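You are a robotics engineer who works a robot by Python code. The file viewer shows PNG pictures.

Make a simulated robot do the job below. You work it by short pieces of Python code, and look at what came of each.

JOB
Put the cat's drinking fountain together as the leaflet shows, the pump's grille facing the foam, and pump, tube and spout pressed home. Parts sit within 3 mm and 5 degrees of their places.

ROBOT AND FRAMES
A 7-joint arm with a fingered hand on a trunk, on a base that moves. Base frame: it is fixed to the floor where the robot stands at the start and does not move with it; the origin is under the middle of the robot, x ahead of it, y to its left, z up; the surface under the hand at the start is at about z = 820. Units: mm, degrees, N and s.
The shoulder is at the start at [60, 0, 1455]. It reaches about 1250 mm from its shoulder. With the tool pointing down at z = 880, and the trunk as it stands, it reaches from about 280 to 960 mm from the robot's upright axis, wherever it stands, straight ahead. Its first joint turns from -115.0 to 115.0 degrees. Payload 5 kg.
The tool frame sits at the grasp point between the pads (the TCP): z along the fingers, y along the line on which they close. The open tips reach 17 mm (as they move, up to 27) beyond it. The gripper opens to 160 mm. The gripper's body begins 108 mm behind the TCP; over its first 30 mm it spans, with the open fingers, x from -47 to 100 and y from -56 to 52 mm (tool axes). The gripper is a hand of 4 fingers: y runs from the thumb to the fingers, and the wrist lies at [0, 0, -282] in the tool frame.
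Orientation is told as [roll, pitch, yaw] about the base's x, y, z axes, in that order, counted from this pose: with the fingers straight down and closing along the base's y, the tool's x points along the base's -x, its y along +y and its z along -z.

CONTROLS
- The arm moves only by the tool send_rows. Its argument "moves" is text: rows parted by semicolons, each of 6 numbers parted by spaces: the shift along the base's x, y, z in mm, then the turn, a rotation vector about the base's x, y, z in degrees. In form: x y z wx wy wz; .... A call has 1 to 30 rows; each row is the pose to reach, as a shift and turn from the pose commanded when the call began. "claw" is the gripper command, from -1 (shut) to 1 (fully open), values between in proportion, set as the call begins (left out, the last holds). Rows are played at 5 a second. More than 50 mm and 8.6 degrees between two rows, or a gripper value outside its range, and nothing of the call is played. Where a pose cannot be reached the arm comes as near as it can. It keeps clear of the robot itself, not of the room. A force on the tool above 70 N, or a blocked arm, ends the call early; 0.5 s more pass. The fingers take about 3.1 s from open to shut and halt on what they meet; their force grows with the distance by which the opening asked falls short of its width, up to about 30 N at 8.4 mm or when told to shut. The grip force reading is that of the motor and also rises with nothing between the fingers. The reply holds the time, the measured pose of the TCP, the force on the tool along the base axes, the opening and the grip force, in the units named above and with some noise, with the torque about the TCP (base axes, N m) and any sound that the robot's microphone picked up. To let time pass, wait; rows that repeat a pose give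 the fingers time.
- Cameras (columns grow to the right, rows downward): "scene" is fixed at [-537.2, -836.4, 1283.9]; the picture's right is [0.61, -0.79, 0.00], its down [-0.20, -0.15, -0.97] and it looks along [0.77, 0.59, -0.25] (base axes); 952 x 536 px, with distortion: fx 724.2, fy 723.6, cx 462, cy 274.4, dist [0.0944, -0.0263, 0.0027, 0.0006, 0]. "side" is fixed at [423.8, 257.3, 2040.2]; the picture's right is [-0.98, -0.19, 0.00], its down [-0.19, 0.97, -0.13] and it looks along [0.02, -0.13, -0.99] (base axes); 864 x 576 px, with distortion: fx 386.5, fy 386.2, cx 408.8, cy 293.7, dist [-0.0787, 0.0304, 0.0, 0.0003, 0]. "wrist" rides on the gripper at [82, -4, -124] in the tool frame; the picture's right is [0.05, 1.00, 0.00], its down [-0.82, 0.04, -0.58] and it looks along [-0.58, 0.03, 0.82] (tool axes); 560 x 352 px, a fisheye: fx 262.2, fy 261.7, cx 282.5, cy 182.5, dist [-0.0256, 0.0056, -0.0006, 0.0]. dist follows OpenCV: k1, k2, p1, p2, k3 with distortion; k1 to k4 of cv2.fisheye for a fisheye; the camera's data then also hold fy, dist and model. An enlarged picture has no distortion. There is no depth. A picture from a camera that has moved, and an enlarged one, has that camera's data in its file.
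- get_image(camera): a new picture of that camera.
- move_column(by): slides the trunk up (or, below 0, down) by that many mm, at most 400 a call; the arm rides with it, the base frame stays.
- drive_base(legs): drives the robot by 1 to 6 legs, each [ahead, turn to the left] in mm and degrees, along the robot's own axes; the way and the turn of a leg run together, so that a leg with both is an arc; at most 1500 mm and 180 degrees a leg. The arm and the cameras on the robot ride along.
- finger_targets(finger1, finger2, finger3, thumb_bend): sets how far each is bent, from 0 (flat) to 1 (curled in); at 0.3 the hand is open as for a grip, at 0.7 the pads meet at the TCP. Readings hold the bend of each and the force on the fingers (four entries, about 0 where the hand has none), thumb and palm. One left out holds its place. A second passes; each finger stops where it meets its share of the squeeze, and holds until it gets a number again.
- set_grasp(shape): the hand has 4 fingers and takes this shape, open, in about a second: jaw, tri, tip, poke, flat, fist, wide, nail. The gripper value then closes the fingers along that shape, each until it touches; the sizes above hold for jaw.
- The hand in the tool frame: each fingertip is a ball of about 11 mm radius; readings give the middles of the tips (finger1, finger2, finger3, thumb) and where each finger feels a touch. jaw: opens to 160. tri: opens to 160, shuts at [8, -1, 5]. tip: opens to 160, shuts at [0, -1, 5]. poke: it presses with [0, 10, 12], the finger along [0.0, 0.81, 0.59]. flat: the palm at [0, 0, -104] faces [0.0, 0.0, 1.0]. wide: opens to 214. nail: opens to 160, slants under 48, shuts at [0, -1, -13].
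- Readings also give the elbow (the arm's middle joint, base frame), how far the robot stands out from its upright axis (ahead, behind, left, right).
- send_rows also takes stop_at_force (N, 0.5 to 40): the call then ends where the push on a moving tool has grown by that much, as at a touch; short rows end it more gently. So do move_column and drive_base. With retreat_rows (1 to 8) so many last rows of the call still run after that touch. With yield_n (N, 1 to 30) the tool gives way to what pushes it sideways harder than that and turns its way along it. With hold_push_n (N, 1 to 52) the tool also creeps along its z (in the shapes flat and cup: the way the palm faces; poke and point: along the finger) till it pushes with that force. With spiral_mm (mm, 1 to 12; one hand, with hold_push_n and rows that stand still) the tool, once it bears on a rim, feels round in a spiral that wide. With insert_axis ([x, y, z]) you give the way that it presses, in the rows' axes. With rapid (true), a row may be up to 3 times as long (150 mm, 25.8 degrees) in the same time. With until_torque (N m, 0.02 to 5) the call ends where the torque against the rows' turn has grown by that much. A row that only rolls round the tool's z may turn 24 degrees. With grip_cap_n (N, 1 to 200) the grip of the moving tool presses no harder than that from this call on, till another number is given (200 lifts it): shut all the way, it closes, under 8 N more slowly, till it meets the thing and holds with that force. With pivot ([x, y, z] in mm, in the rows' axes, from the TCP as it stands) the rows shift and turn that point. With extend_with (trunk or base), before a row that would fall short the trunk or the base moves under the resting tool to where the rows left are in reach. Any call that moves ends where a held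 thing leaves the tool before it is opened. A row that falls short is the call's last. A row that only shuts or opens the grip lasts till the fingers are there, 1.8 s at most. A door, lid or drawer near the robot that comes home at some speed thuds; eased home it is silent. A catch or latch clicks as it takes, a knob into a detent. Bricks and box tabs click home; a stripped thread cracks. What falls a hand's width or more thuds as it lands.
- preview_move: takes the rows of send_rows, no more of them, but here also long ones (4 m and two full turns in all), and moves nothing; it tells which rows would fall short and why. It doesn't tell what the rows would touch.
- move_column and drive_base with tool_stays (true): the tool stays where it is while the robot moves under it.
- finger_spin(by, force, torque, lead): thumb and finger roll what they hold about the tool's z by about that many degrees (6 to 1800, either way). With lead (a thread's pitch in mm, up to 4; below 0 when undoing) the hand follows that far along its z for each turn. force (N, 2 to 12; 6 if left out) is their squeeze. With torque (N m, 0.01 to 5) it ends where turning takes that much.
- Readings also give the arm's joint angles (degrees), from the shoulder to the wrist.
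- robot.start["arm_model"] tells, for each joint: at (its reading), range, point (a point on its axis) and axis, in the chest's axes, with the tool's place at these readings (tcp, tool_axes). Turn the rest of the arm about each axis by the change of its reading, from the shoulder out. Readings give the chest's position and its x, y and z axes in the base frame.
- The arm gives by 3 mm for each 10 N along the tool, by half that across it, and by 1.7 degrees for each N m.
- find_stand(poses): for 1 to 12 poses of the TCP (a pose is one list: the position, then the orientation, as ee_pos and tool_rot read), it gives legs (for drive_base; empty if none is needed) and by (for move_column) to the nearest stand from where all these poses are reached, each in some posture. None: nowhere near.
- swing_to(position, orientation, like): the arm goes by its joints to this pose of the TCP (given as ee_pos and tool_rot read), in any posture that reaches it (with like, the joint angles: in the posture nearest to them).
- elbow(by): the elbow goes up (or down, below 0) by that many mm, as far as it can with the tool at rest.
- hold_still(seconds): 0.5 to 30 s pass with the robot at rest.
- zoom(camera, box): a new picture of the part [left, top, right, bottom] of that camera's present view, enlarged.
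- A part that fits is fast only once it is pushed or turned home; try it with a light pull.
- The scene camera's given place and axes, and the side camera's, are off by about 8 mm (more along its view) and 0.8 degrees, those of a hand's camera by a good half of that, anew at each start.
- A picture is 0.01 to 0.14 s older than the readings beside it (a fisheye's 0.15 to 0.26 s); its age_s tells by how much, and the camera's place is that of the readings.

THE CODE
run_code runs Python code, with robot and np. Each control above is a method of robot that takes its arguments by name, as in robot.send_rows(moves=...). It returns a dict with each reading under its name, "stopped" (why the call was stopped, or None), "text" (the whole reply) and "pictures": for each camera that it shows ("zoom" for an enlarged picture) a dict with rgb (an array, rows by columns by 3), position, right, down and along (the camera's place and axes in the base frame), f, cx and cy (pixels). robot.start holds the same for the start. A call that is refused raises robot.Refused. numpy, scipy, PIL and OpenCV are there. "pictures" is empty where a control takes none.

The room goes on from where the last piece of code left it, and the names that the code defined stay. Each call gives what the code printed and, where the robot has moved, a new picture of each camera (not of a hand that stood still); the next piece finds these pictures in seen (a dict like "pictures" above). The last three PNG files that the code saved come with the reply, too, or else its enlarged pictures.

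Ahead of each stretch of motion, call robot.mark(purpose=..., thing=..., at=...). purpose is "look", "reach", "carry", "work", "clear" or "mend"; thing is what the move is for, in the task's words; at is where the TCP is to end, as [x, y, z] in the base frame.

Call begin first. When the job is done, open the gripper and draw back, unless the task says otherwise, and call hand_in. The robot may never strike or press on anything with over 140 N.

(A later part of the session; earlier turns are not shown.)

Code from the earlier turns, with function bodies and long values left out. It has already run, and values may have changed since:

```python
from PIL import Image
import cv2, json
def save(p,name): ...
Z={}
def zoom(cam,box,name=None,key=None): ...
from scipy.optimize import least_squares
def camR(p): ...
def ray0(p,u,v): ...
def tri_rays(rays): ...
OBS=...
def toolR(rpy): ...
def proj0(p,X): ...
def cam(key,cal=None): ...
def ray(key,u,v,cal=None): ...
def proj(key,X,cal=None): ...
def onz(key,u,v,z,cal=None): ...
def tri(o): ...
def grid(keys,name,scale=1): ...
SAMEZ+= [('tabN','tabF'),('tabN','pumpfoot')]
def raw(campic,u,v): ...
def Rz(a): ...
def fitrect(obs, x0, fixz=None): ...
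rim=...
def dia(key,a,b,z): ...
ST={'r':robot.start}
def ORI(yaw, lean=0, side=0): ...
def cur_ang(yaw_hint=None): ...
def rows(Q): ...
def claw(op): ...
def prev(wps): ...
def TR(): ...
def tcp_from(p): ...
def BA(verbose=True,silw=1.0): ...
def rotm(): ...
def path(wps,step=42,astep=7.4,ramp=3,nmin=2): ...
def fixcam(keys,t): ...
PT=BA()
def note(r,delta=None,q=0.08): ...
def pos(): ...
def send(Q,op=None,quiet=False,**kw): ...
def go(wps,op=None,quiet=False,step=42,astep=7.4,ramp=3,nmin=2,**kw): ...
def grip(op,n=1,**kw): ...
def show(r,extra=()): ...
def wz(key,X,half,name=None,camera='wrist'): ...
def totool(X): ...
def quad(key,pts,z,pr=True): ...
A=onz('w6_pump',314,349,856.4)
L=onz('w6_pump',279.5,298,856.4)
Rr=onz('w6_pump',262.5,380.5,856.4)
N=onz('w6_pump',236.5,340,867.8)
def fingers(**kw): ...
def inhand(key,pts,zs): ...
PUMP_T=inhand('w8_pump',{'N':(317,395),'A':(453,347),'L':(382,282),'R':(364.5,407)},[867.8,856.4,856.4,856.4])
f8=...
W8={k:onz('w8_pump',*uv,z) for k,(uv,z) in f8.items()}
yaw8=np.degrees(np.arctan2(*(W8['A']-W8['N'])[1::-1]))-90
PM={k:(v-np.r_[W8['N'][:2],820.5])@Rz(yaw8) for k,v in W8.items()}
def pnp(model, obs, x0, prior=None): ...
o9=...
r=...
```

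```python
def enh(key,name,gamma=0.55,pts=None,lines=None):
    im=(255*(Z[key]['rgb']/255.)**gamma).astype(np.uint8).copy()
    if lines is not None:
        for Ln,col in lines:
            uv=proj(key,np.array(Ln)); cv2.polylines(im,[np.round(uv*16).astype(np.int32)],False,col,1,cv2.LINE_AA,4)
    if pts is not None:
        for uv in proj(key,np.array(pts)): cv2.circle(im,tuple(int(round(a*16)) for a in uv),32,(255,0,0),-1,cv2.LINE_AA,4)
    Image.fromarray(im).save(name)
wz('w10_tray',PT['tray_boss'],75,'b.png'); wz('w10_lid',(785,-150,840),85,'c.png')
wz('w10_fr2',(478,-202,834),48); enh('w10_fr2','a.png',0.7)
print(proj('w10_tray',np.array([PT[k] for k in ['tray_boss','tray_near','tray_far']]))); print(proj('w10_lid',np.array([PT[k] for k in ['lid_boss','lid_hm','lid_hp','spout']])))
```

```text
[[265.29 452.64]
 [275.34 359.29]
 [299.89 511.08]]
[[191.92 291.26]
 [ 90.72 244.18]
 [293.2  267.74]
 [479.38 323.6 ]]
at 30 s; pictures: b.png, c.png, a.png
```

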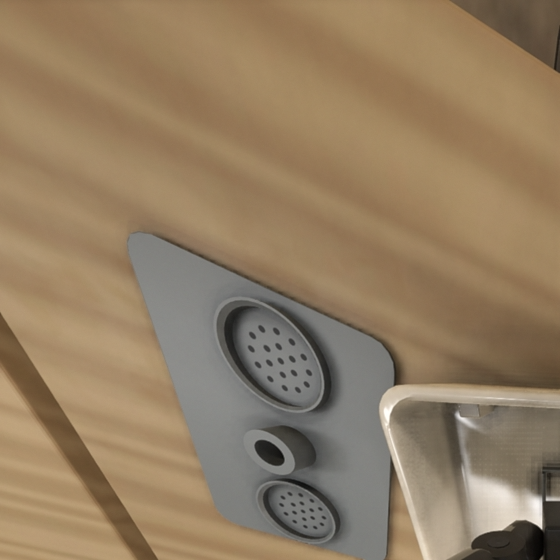

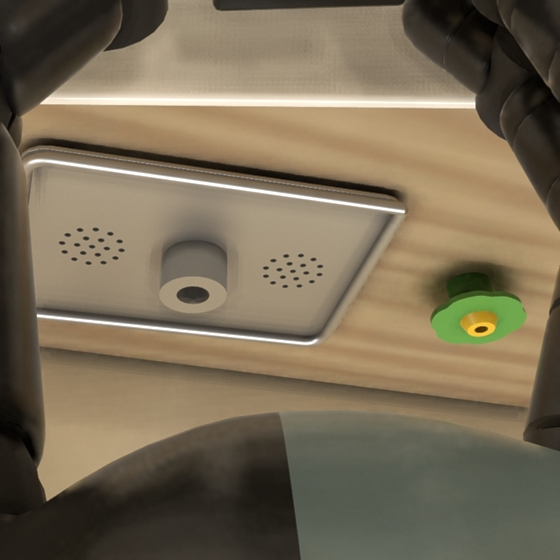

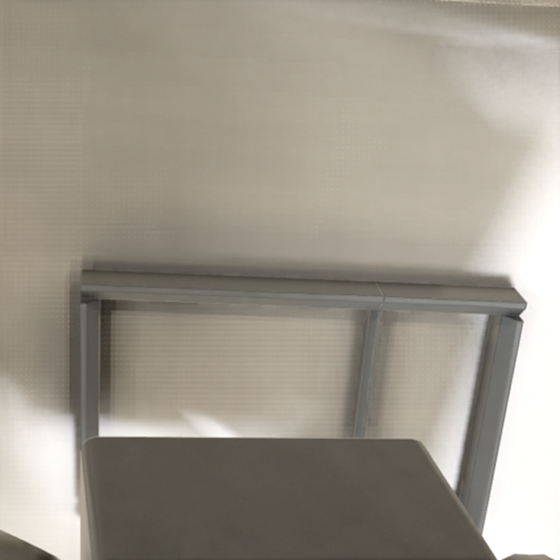

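```python
OBS['tray_boss'].append(('w10_tray',269,453)); OBS['tray_near'].append(('w10_tray',279,360)); OBS['tray_far'].append(('w10_tray',302.5,511))
OBS['lid_boss'].append(('w10_lid',193,294.5)); OBS['lid_hm'].append(('w10_lid',91,246)); OBS['lid_hp'].append(('w10_lid',293.5,271)); OBS['spout'].append(('w10_lid',481.5,329))
OBS['frA']=[('w10_fr2',81,290),('s_frame',518,166)]; OBS['frB']=[('w10_fr2',527,302),('s_frame',505,456)]
OBS['N2']=[('w6_pump',236.5,340),('c6_pump',620,275),('w7_pump',286,367)]; OBS['A2']=[('w6_pump',314,349),('c6_pump',605,324),('w7_pump',400,336.5)]
OBS['pN10']=[('w10_pump',319,366),('c10_hand',486,190)]
SAMEZ+=[('frA','frB'),('N2','nipple')]
PT=BA()
o10=[('w10_pump',k,*v) for k,v in {'N':(319,366),'A':(443,311),'L':(375,249),'R':(357,373),'t1':(142,186),'t2':(476,185),'t3':(433,408),'t4':(143,417),'b1':(136,84),'b2':(410,85)}.items()]+[('c10_hand','N',486,190),('c10_hand','b1',529,352),('c10_hand','b2',405,342),('c10_hand','t1',532,247),('c10_hand','t2',402,236)]
xp,e=pnp(PM,o10,[497,-205,893,8,0,0]); print(xp,e)
quad('s_frame',[(329,157),(518,166),(505,456),(316,447)],PT['frA'][2]);quad('s_frame',[(341,185),(503,190),(496,379),(335,372)],824.5)
```

```text
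{'c': array([ 0.28, -7.37, 14.65, -0.04, -0.16,  0.16]), 's': array([-3.83, -3.56,  8.3 ,  0.11,  0.47,  0.09]), 'w': array([-3.49,  4.05, -1.36,  0.37,  0.38,  0.8 ])} r 10.638324097080577 cost 42.45514988926488
tray_boss [ 499.61 -425.59  845.8 ] [0.4 0.3 0.4 0.6]
tray_near [ 443.58 -413.9   825.21] [0.5 0.2 0.3 0.5]
tray_far [ 555.26 -437.    825.18] [0.6 0.2 0.5 0.6]
lid_boss [ 779.05 -199.23  848.84] [0.2 0.5 0.5 0.9]
lid_hm [ 774.23 -256.26  828.87] [0.3 0.3 0.8 0.4]
lid_hp [ 782.63 -141.73  829.07] [0.2 0.7 0.5]
spout [794.83 -28.87 849.86] [0.3 1.3 1.4]
tube_top [496.8  439.1  920.55] [0.6 0.6 0.5]
nipple [496.85 526.9  867.97] [0.5 0.  0.3 0.1 0.2]
apex [499.45 507.47 856.85] [0.3 0.6 0.  0.4 0.1]
f1 [488.51 278.84 840.82] [0. 0.]
f2 [915.4  241.48 840.91] [0. 0.]
foam [756.22  90.93 854.6 ] [0.1 0.1]
standA [521.68 405.83 828.14] [0.3 0.3]
standB [463.69 413.41 828.19] [0.7 0.3 0.7]
tabN [ 265.23 -548.7   820.14] [0.7 0.7]
tabF [ 858.   -624.8   820.16] [0.2 0.2]
pumpfoot [481.5  503.06 820.29] [0.3 0.3]
standC [470.8  472.07 827.8 ] [0.3 0.6 0.3]
standD [529.66 465.03 826.49] [0.1 0.1]
triL [507.89 519.73 856.51] [0.3 0.2 0.1 0.2 0.1]
triR [487.97 517.03 856.98] [0.3 0.1 0.1 0.5 0.3]
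frA [ 478.18 -234.05  842.06] [0.5 0.5]
frB [ 467.52 -163.02  842.04] [0.1 0.1]
N2 [519.12 340.03 867.88] [0.2 0.2 0.3]
A2 [502.19 329.78 856.43] [0.2 0.1 0.3]
pN10 [ 497.21 -204.22  941.68] [0.3 0.3]
c_hand [10.7, 10.7, 10.0]
c_hand [10.8, 11.1]
c_hand [10.8, 11.4]
c_hand [11.1, 11.4, 11.6]
w0_fing [10.1, 11.1, 11.3]
w0_fing [10.4, 10.8, 10.4]
w0_fing [10.6, 10.2, 9.6]
w0_thumb [9.1, 10.2, 11.6]
s_tray [8.6, 11.7]
s_tray [8.8, 11.7]
s_tray [9.0, 11.1]
c2_hand [11.2, 10.8, 9.9, 9.9]
c2_hand [10.1, 9.9]
w2_pump [9.4, 10.2, 8.6]
w2_pump [11.2, 11.6, 10.9]
w2_tube [10.7, 11.6, 10.1]
[ 496.65 -206.78  894.4     9.1     0.83   -2.37] 0.3529138642144837
s_frame [ 494.68 -195.29  842.06] [45.1, 71.7, 44.7, 71.7] [-172.0, 98.0, 8.0, -81.7]
s_frame [ 496.39 -208.08  824.5 ] [39.2, 47.5, 38.7, 47.0] [-171.0, 98.4, 8.2, -81.1]
at 30 s; pictures: none, as the robot has not moved
```

```python
def onplane(key,u,v,P,n):
    o,d=ray(key,u,v); return o+d*((np.array(P)-o)@n)/(d@n)
Rt=TR()
wz('w10_thumb',ST['t']+Rt@[0,-60,-40],70,'a.png')
wz('w10_rim',(497,-205,906),170,'b.png')
for n,u,v,x in [('tPIP',668,133,11.2),('tDIP',597,231,8),('f2DIP',346,199,8),('f1PIP',266,76,39),('f1DIP',229,188,38)]: print(n,totool(onplane('c10_hand',u,v,ST['t']+Rt[:,0]*x,Rt[:,0])))
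rim2=rim+[('c10_hand',150,324,'-x'),('c10_hand',670,413,'-x'),('c10_hand',715,407,'-y'),('c10_hand',845,300,'-y'),('c10_hand',700,254,'+x')]
print(fitrect(rim2,[500,-200,905,9,70,100]))
inner=[('s_basin',285,140,'+x'),('s_basin',271,420,'+x'),('s_basin',552,140,'-x'),('s_basin',541,430,'-x'),('s_basin',320,101,'-y'),('s_basin',525,109,'-y'),('s_basin',300,456,'+y'),('s_basin',505,463,'+y')]
print(fitrect(inner,[500,-200,905,9,70,100],fixz=905.5))
```

```text
tPIP [ 11.2  -54.74 -49.13]
tDIP [  8.   -32.42 -13.  ]
f2DIP [ 8.   53.72 -8.93]
f1PIP [ 39.    68.76 -54.89]
f1DIP [ 38.    80.96 -15.82]
(array([ 496.72, -205.26,  905.98,    8.31,   75.04,  100.99]), array([ 0.54,  0.19,  0.62, -0.47,  0.48, -0.26,  1.28,  0.07, -0.24, -0.18,  0.63, -0.2 , -0.34, -0.94, -1.76, -0.53, -0.06,  0.05, -0.18, -0.53, -1.08]))
(array([ 496.83, -207.87,  905.5 ,    8.31,   68.89,   95.23]), array([ 0.03, -0.03,  0.32, -0.32,  0.16, -0.16,  0.4 , -0.4 ,  0.  ]))
at 30 s; pictures: a.png, b.png
```

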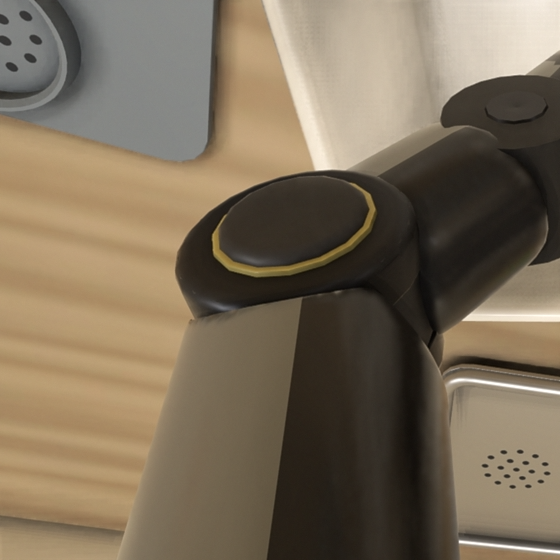

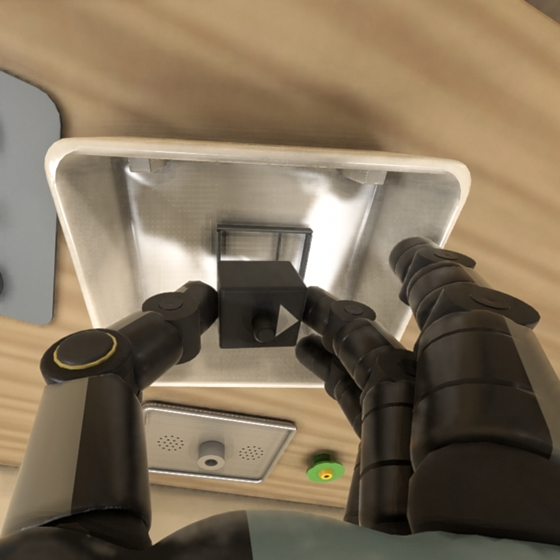

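```python
for n,o in [('tPIP',[('c10_hand',668,133),('w10_thumb',293,215)]),('tDIP',[('c10_hand',597,231),('w10_thumb',517,106)]),('f2DIP',[('c10_hand',346,199),('w10_rim',356,309)]),('f1PIP',[('c10_hand',266,76),('w10_rim',490,300)]),('f1DIP',[('c10_hand',229,188),('w10_rim',447,254)])]:
    X,e=tri(o); print(n,totool(X),np.round(e,1))
p=Z['w1_thumb']
for n,o in [('tPIP',[('c1_hand',630,234),('w1_thumb',259,212)]),('tDIP',[('c1_hand',599,337),('w1_thumb',374,149)]),('PIP',[('c1_hand',427,298),('w1_fing',311,117)]),('DIP',[('c1_hand',448,404),('w1_fing',247,84)])]:
    X,e=tri(o); print('65:',n,(X-p['t'])@p['Rt'],np.round(e,1))
print(np.linalg.norm(pos()-cam('c10_hand')[0])/Z['c10_hand']['f'])
```

```text
tPIP [ 17.8  -57.37 -51.41] [0.3 0.3]
tDIP [ 14.35 -35.18 -15.34] [0.4 0.4]
f2DIP [ 10.96  53.18 -10.07] [0.8 0.8]
f1PIP [ 42.77  67.47 -56.49] [0.7 0.7]
f1DIP [ 42.85  79.16 -17.82] [0.7 0.7]
65: tPIP [ 16.57 -70.8  -57.25] [0.5 0.5]
65: tDIP [ 12.96 -54.08 -18.37] [0.8 0.8]
65: PIP [ 42.88  67.49 -55.48] [0.7 0.7]
65: DIP [ 42.02  60.07 -14.64] [0.6 0.6]
0.32031684839076
at 30 s; pictures: none, as the robot has not moved
```

```python
BY=8.3
def bl(X,c=(496.6,-206.0,0)): return (np.array(X)-np.array(c))@Rz(BY)
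for z in (834,842):
    print(z,[bl(onz('w10_fr2',u,v,z))[:2] for u,v in [(81,290),(527,302),(85,430),(100,303),(370,311),(381,311),(500,318)]])
def hand_for(xp,target,ang):
    # TCP pose that brings a held part now at pose xp to the target position and angles
    Rp=ORI(*xp[3:]); dR=ORI(*ang)*Rp.inv(); t=np.array(target)+dR.apply(ST['t']-xp[:3]); return np.r_[t,(dR*rotm()).as_euler('ZYX',degrees=True)]
h=hand_for(xp,[496.6,-206.3,851],[8.3,0,0]); print(h)
r=fingers(finger1=0.52)
r=go([np.r_[h[:2],905,h[3:]],h],step=12,ramp=2,stop_at_force=3)
wz('w11_frame',(480,-203,845),70); enh('w11_frame','a.png',0.6); wz('w11_pump',ST['t']+TR()@PUMP_T['N']+[0,0,-20],65); enh('w11_pump','b.png',0.6); wz('c11_hand',(496,-205,905),50,'c.png','scene')
```

```text
834 [array([-19.79, -25.43]), array([-20.34,  49.17]), array([  4.18, -24.84]), array([-17.79, -22.3 ]), array([-17.98,  22.86]), array([-18.04,  24.71]), array([-17.55,  45.09])]
842 [array([-22.01, -25.18]), array([-22.54,  46.68]), array([  1.08, -24.61]), array([-20.09, -22.17]), array([-20.27,  21.33]), array([-20.33,  23.12]), array([-19.85,  42.74])]
[ 496.96 -214.29  880.81    7.6    -0.91    3.96]
stopped : None
time_s : 30.6
ee_pos : [498.2, -214.4, 924.1]
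tool_rot : [1.6, -0.1, 8.3]
wrist_force : [0.0, 0.3, -0.1]
ft_torque : [-0.05, 0.0, 0.05]
opening : 92.5
gripper_force : 4.3
bend : [0.35, 0.55, 0.53, 0.66]
finger forces : [0.0, 4.5, 0.0, 0.0, 4.3, 0.1]
fingertips : [[30.3, 79.4, 11.2], [0.2, 38.8, 10.6], [-30.4, 44.4, 6.7], [-0.7, -25.0, 6.9]]
joint angles : [28.0, 60.1, 1.2, 120.8, -73.4, -0.3, -52.3]
>> mean force: [0.03, -0.12, -0.64]
>> touch: [-, [-0.1, 30.4, 10.3], -, [0.0, -14.7, 8.2]]
fused [ 497.4  -213.71  924.52] cam [ 496.76 -213.86  924.91] [ 8.45 -0.11  1.53]
rows 5
stopped : None
time_s : 32.8
ee_pos : [496.7, -213.6, 880.2]
tool_rot : [3.9, -0.8, 7.2]
wrist_force : [-0.3, -0.9, -0.8]
ft_torque : [0.02, 0.0, 0.0]
opening : 92.6
gripper_force : 4.5
bend : [0.35, 0.55, 0.53, 0.66]
finger forces : [0.0, 4.4, 0.1, 0.1, 4.4, 0.1]
fingertips : [[30.3, 79.4, 10.6], [0.2, 38.8, 10.6], [-30.4, 44.4, 6.7], [-0.7, -25.0, 6.9]]
joint angles : [29.2, 65.5, 0.9, 117.1, -73.5, -2.9, -52.5]
>> touch: [-, [0.5, 30.1, 9.8], -, [-0.1, -14.2, 8.1]]
>> joints allow a turn about the tool's z of: [360.0, -140.0]
fused [ 497.06 -214.25  880.91] cam [ 497.8  -214.72  882.03] [ 7.24 -0.59  3.96]
at 33 s; pictures: scene, wrist, side, a.png, b.png, c.png
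```

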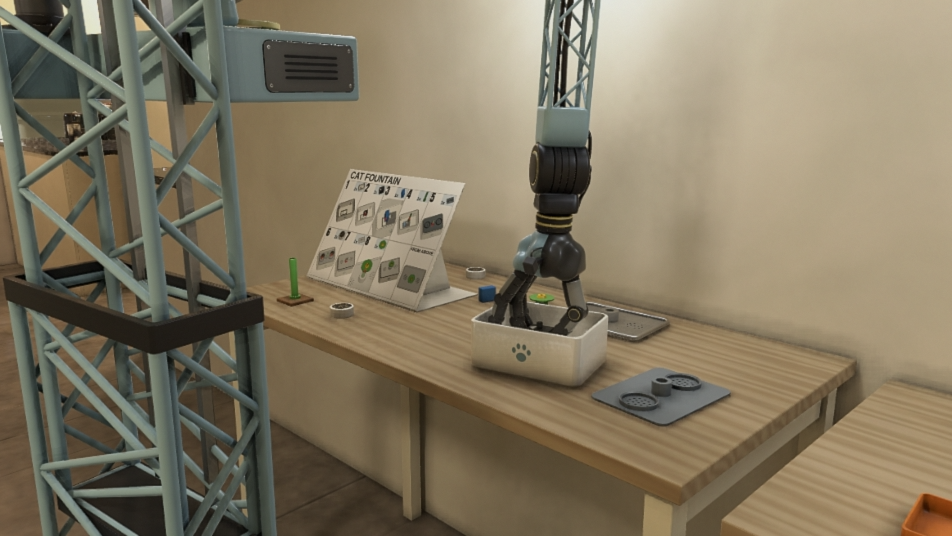

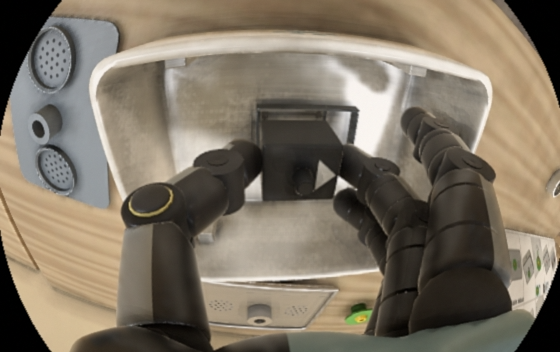

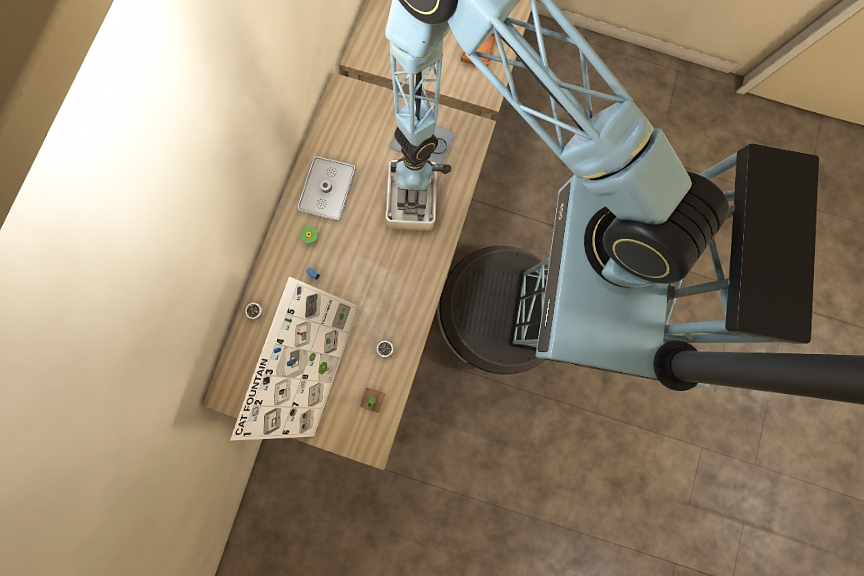

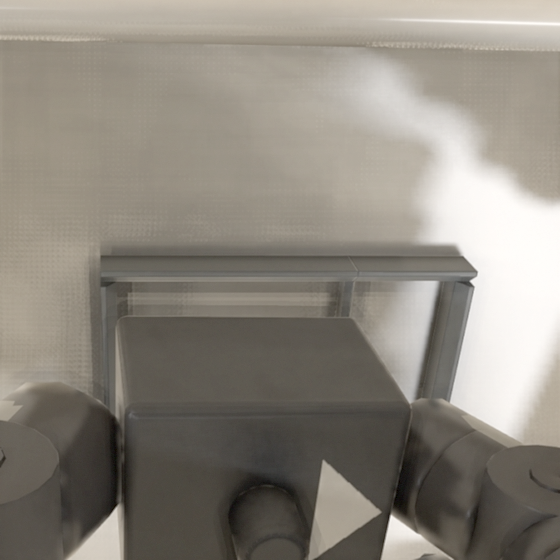

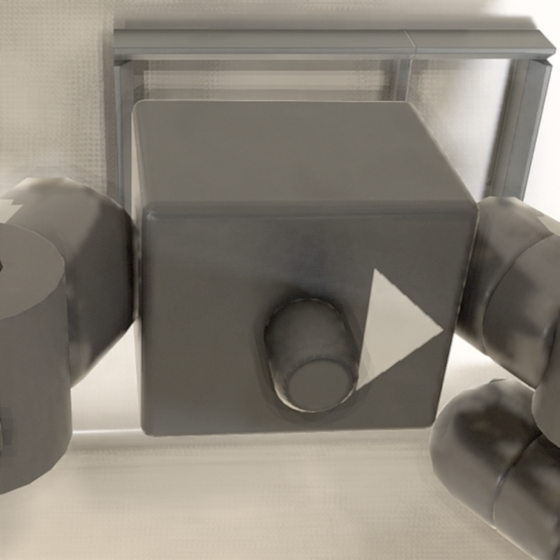

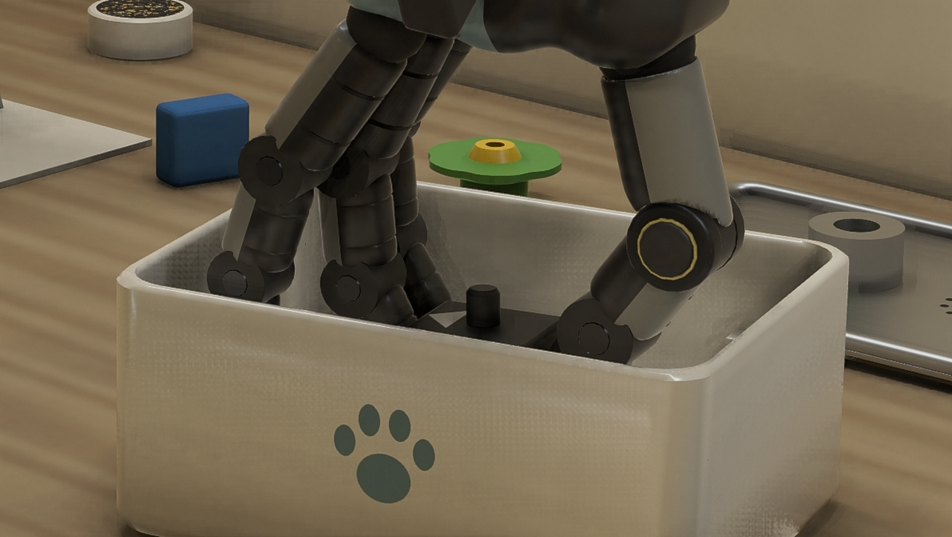

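```python
print(tri([('w11_frame',101,276),('w10_fr2',81,290)]),tri([('w11_frame',478,273),('w10_fr2',527,302)]),tri([('w11_frame',356,272),('w10_fr2',384,297)]))
o11=[('w11_pump',k,*v) for k,v in {'N':(319,385),'A':(444,329),'L':(375,267),'R':(357,392),'t1':(143,204),'t2':(477,203),'t3':(434,427),'t4':(144,435),'b1':(136,101),'b2':(410,102)}.items()]+[('c11_hand','N',483,290)]
xp,e=pnp(PM,o11,[497,-205,851,8,0,0]); print(xp,e,bl(xp[:3]))
for z in (834,838,842):
    print(z,[bl(onz('w11_frame',u,v,z))[:2] for u,v in [(101,276),(478,273),(106,400),(117,285),(341,284),(352,284),(455,284)]])
wz('w11_z',(478,-225,845),28); enh('w11_z','a.png',0.6); wz('w11_z2',(473,-175,845),28); enh('w11_z2','b.png',0.6)
```

```text
(array([ 482.97, -233.87,  825.72]), [0.0825415190989522, 0.0825415190989313]) (array([ 468.65, -160.74,  835.77]), [0.35300773914433803, 0.3530077391442428]) (array([ 473.94, -182.92,  828.83]), [0.22906326262144502, 0.22906326262142493])
[ 496.67 -206.06  850.97    7.4    -0.06   -0.02] 0.1583316769953446 [  0.07  -0.07 850.97]
834 [array([-20.48, -25.41]), array([-20.78,  49.77]), array([  6.21, -25.29]), array([-18.67, -22.36]), array([-18.66,  22.12]), array([-18.65,  24.35]), array([-18.54,  45.48])]
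838 [array([-21.9 , -25.35]), array([-22.2 ,  48.09]), array([  4.17, -25.24]), array([-20.14, -22.38]), array([-20.12,  21.07]), array([-20.11,  23.25]), array([-20.01,  43.89])]
842 [array([-23.33, -25.3 ]), array([-23.62,  46.4 ]), array([  2.13, -25.18]), array([-21.6 , -22.39]), array([-21.59,  20.03]), array([-21.58,  22.16]), array([-21.48,  42.31])]
at 33 s; pictures: a.png, b.png
```

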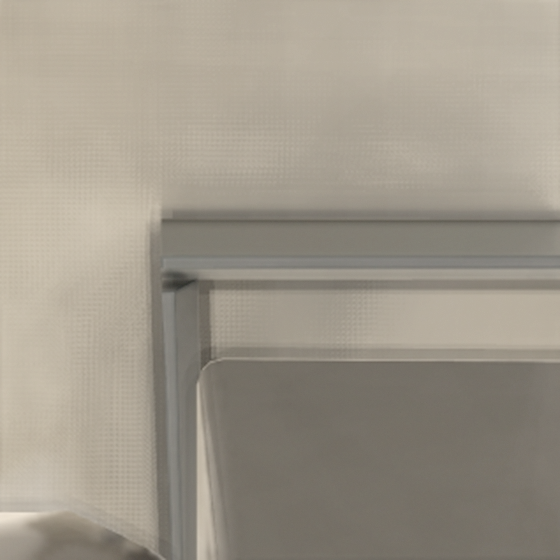

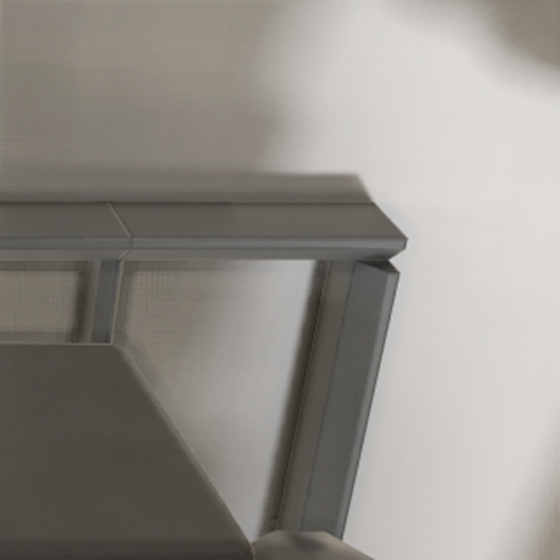

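```python
h1=hand_for(xp,[496.9,-206.3,843],[8.3,0,0]); h2=hand_for(xp,[496.9,-206.3,822],[8.3,0,0])
Q=[np.r_[h1[:2],z,h1[3:]] for z in np.linspace(h1[2]+4,h2[2],9)]
r=send(Q,stop_at_force=3)
def pump_view(k):
    wz(k,ST['t']+TR()@PUMP_T['N']+[0,0,-20],65); enh(k,'b.png',0.6)
wz('w12_frame',(480,-203,840),70); enh('w12_frame','a.png',0.6); pump_view('w12_pump'); wz('c12_hand',(496,-205,905),50,'c.png','scene')
```

```text
rows 9
stopped : stopped in row 7: the force on the tool changed by as much as was asked; the commanded pose now lies on the row's line, as far along as the tool got
time_s : 34.8
ee_pos : [498.3, -215.3, 863.4]
tool_rot : [3.9, -0.8, 8.2]
wrist_force : [-0.5, 1.1, -0.2]
ft_torque : [0.03, 0.0, -0.01]
opening : 92.4
gripper_force : 4.9
bend : [0.35, 0.55, 0.53, 0.67]
finger forces : [0.1, 5.0, 0.0, 0.0, 4.5, 0.0]
fingertips : [[30.3, 79.4, 10.6], [0.2, 38.9, 10.9], [-30.4, 44.4, 6.7], [-0.1, -24.4, 6.4]]
joint angles : [26.5, 67.6, -1.8, 115.5, -74.6, -5.5, -50.9]
>> touch: [-, [-0.2, 30.1, 10.0], -, [0.4, -13.1, 7.7]]
>> joints allow a turn about the tool's z of: [360.0, -140.0]
>> stopped in row 7: the force on the tool changed by as much as was asked; the commanded pose now lies on the row's line, as far along as the tool got
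fused [ 498.16 -215.18  864.16] cam [ 498.01 -215.06  864.92] [ 8.33 -0.8   3.89]
at 35 s; pictures: scene, wrist, side, a.png, b.png, c.png
```

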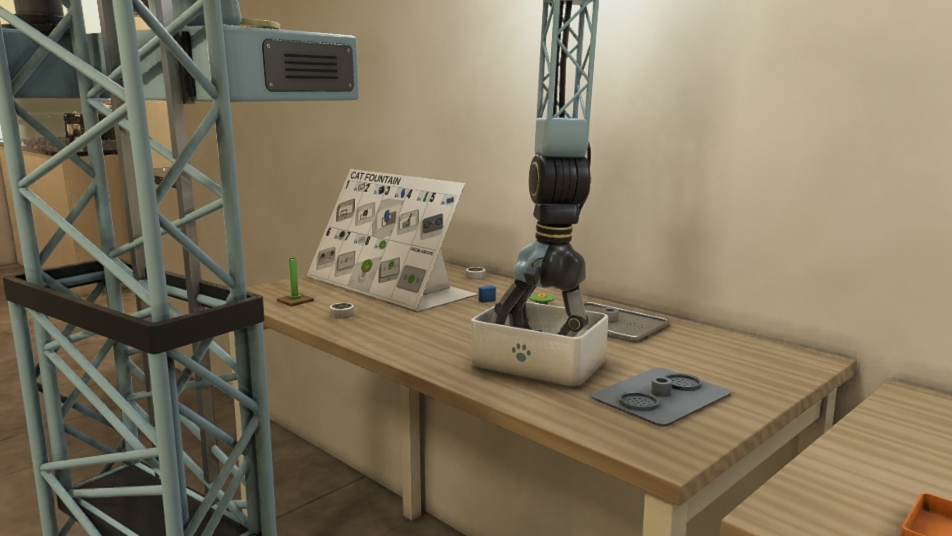

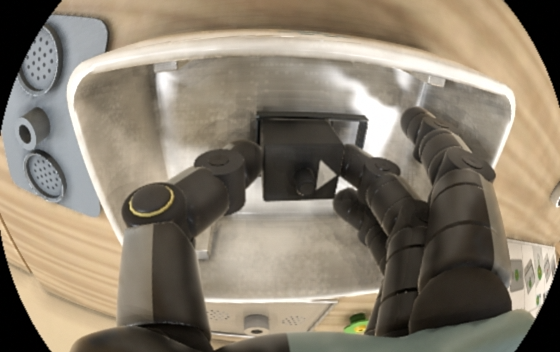

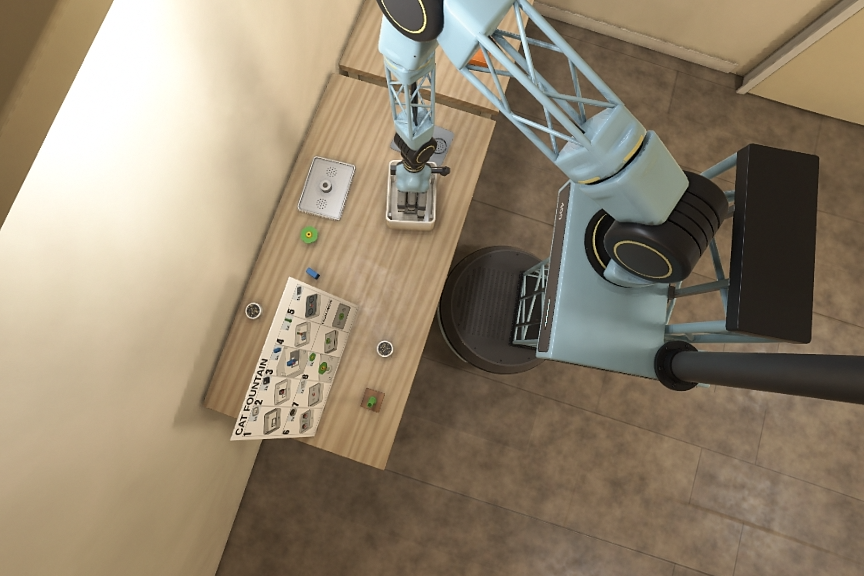

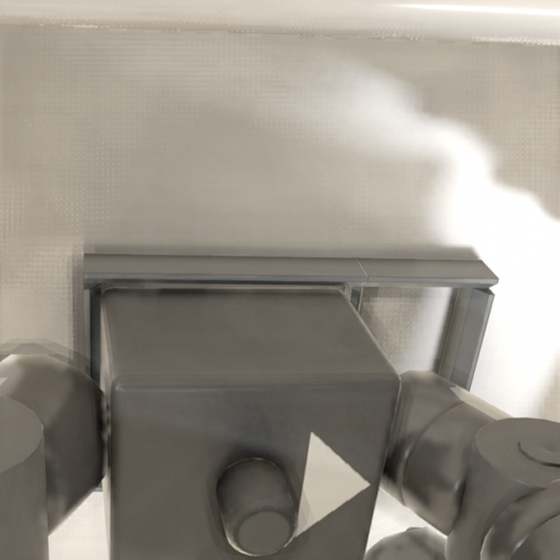

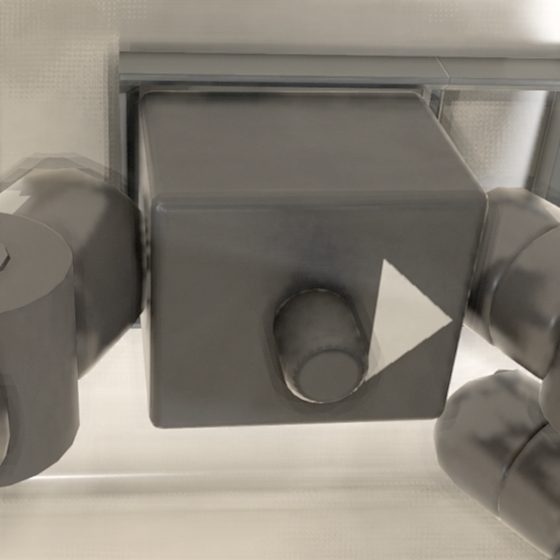

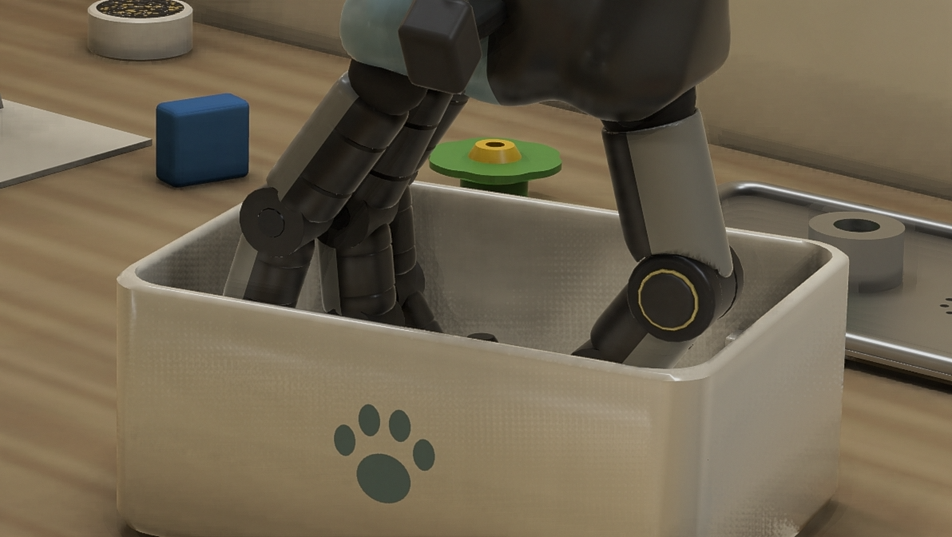

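```python
for n,o in [('A',[('w12_frame',84,278),('w11_frame',101,276),('w10_fr2',81,290)]),('B',[('w12_frame',499,280),('w11_frame',478,273),('w10_fr2',527,302)]),('J',[('w12_frame',366,277),('w11_frame',356,272),('w10_fr2',384,297)])]:
    X,e=tri(o); print(n,X,bl(X),e)
o12=[('w12_pump',k,*v) for k,v in {'N':(329,376),'A':(453,319),'L':(384,258),'R':(366,383),'t1':(153,196),'t2':(486,194),'t3':(443,417),'t4':(152,426),'b1':(142,93),'b2':(418,94)}.items()]
xp,e=pnp(PM,o12,[497,-205,835,8,0,0]); print(xp,e,bl(xp[:3]))
for z in (830,834,838):
    print(z,[bl(onz('w12_frame',u,v,z))[:2] for u,v in [(84,278),(499,280),(92,350),(100,290),(350,292),(361,292)]])
wz('w12_z',(478,-225,836),24); enh('w12_z','a.png',0.6); wz('w12_z2',(473,-183,836),24); enh('w12_z2','b.png',0.6); wz('s12',(496,-205,850),22,'c.png','side')
```

```text
A [ 481.02 -234.44  832.81] [-19.52 -25.89 832.81] [0.9857680618341658, 0.6812856503578141, 0.42360145466086874]
B [ 469.07 -160.45  834.78] [-20.66  49.05 834.78] [0.4000508851763046, 0.5579854327902992, 0.15838733075653844]
J [ 473.83 -183.4   830.1 ] [-19.27  25.65 830.1 ] [0.5579572514475482, 0.5154226015858645, 0.053355986168508965]
[ 497.71 -206.66  834.38    8.45   -0.4    -0.47] 0.14617985547266657 [  1.    -0.81 834.38]
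830 [array([-17.93, -26.79]), array([-18.5 ,  51.06]), array([ -3.65, -25.5 ]), array([-15.67, -23.91]), array([-15.8 ,  22.79]), array([-15.83,  24.89])]
834 [array([-19.51, -26.76]), array([-20.07,  49.15]), array([ -5.59, -25.5 ]), array([-17.31, -23.95]), array([-17.44,  21.58]), array([-17.46,  23.63])]
838 [array([-21.09, -26.72]), array([-21.63,  47.23]), array([ -7.53, -25.49]), array([-18.95, -23.99]), array([-19.08,  20.37]), array([-19.1 ,  22.37])]
at 35 s; pictures: a.png, b.png, c.png
```

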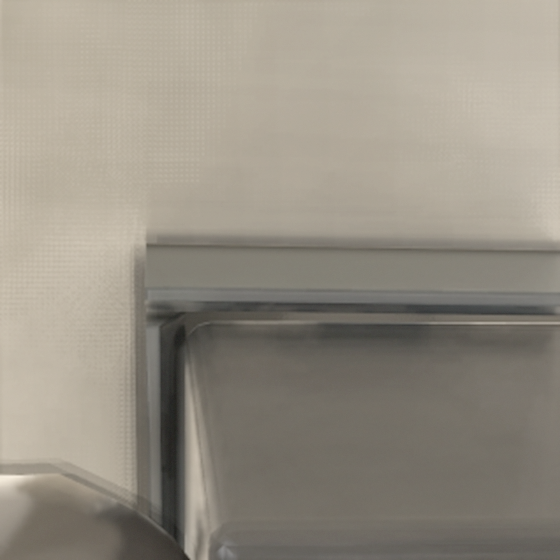

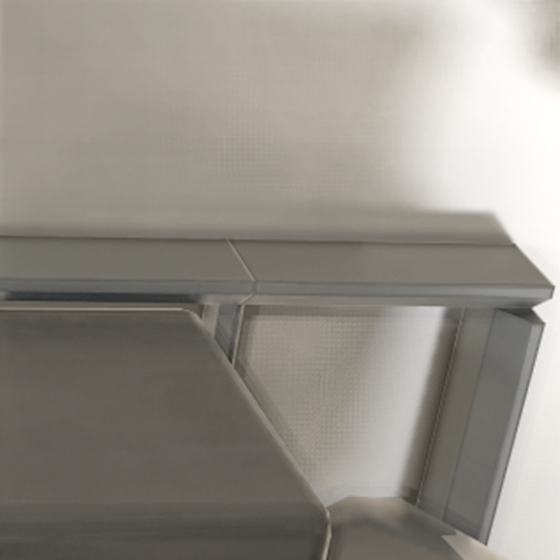

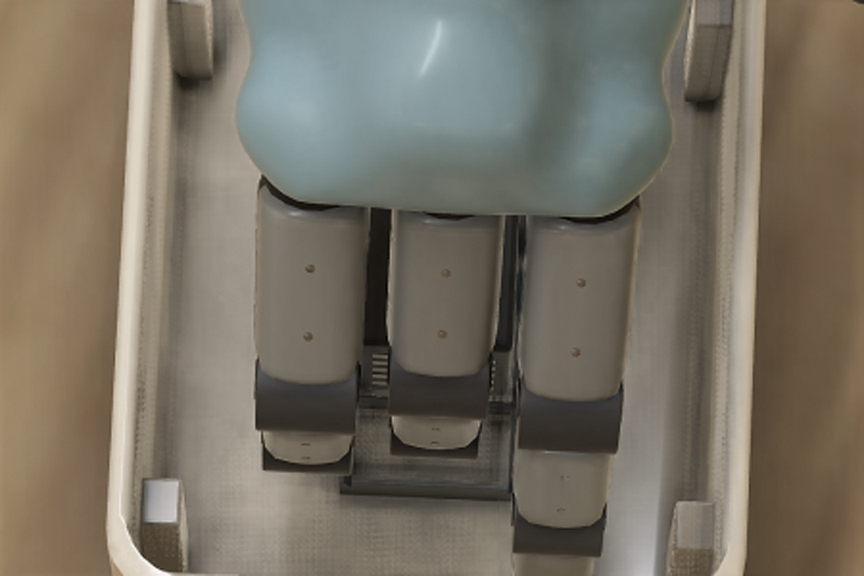

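```python
def crop(key,box,name,s=4,gamma=0.55,lines=None,pts=None):
    im=(255*(Z[key]['rgb']/255.)**gamma).astype(np.uint8)[box[1]:box[3],box[0]:box[2]]
    im=cv2.resize(im,None,fx=s,fy=s,interpolation=cv2.INTER_CUBIC)
    T=lambda uv:(uv-[box[0],box[1]]+0.5)*s-0.5
    for Ln,col in (lines or []): cv2.polylines(im,[np.round(T(proj(key,np.array(Ln)))*16).astype(np.int32)],False,col,1,cv2.LINE_AA,4)
    for uv in (T(proj(key,np.array(pts))) if pts is not None else []): cv2.circle(im,tuple(int(round(a*16)) for a in uv),40,(255,0,0),-1,cv2.LINE_AA,4)
    Image.fromarray(im).save(name)
def rectl(x,hx,hy,z): 
    R=ORI(*x[3:]).as_matrix(); return [x[:3]+R@[a*hx,b*hy,z] for a,b in [(-1,-1),(1,-1),(1,1),(-1,1),(-1,-1)]]
crop('s12',(320,300,560,520),'a.png',4)
crop('s12',(320,300,560,520),'b.png',4,lines=[(rectl(xp,19,22,0),(255,0,0)),(rectl(xp,19,22,35.9),(0,255,0))])
print(bl(onz('s_frame',518,166,834)),bl(onz('s_frame',329,157,834)),bl(onz('s_frame',505,456,834)),bl(onz('s_frame',316,447,834)))
# wall height
for zt in (834,838,842):
    T=onz('w12_z2',555,289,zt); o,d=ray('w12_z2',515,245); 
    X,e=tri_rays([(o,d),(T,np.array([0,0,1.]))]); print(zt,bl(T),X,e)
```

```text
[-23.15 -28.18 834.  ] [ 22.24 -28.44 834.  ] [-22.76  44.04 834.  ] [ 22.29  43.78 834.  ]
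834 [-20.12  49.22 834.  ] [ 469.53 -160.17  824.52] [0.05768456291051293, 0.057684562910603275]
838 [-21.69  47.3  838.  ] [ 468.26 -162.3   828.76] [0.056202543179744754, 0.05620254317979196]
842 [-23.26  45.38 842.  ] [ 466.99 -164.42  833.  ] [0.054720523449016484, 0.05472052344896105]
at 35 s; pictures: a.png, b.png
```

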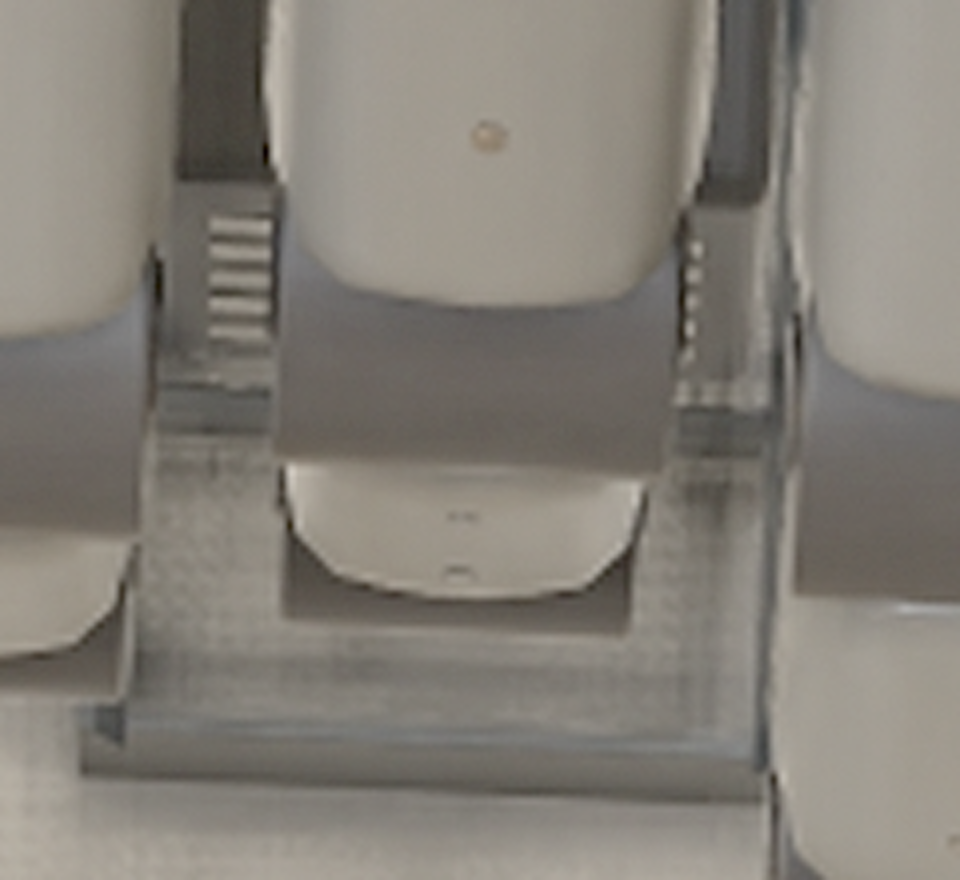

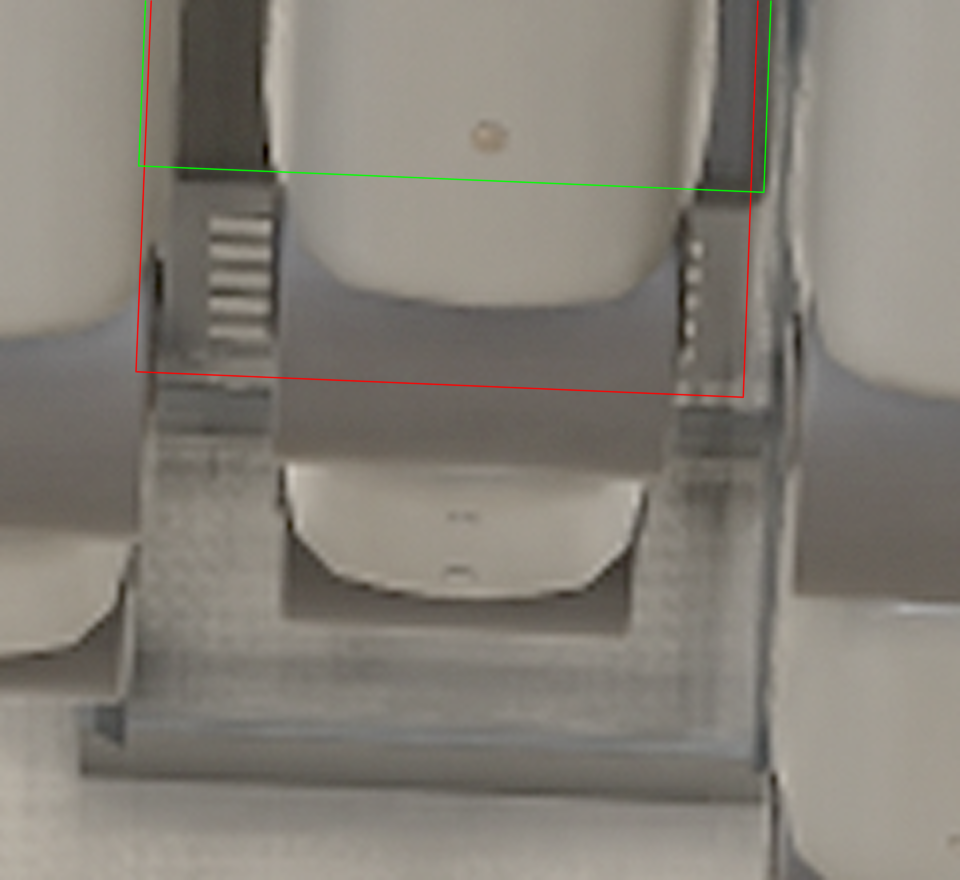

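```python
robot.mark(purpose='work',thing='pump',at=[497,-214.6,857])
p0=pos(); a=cur_ang()
Q=[np.r_[p0+[-1.0,0.4,-dz],a[0]-0.1,a[1]+0.3,a[2]+0.3] for dz in (1,2.5,4,5.5,7,8.5,8.5,8.5)]
r=send(Q)
wz('w13_frame',(480,-203,840),70); enh('w13_frame','a.png',0.6); pump_view('w13_pump'); wz('s13',(496,-205,850),22,None,'side'); crop('s13',(320,300,560,520),'c.png',3)
```

```text
rows 8
stopped : None
time_s : 36.6
ee_pos : [497.1, -215.0, 859.0]
tool_rot : [4.3, -0.2, 8.1]
wrist_force : [3.1, -1.3, 7.2]
ft_torque : [0.07, -0.03, -0.01]
opening : 91.3
gripper_force : 5.7
bend : [0.36, 0.55, 0.53, 0.67]
finger forces : [0.0, 4.9, 0.1, 0.0, 6.4, 0.1]
fingertips : [[28.7, 77.9, 11.0], [0.2, 38.9, 10.9], [-30.4, 44.4, 6.7], [-0.1, -24.4, 6.4]]
joint angles : [28.3, 68.3, 0.1, 114.8, -76.5, -3.5, -50.0]
>> mean force: [3.46, -1.19, 7.6]
>> touch: [-, [0.6, 30.1, 9.7], -, [-0.6, -14.0, 7.3]]
>> joints allow a turn about the tool's z of: [360.0, -140.0]
>> heard: snap
fused [ 497.48 -214.76  858.32] cam [ 497.6  -214.47  858.56] [ 8.12 -0.23  4.2 ]
at 37 s; pictures: scene, wrist, side, a.png, b.png, c.png
```

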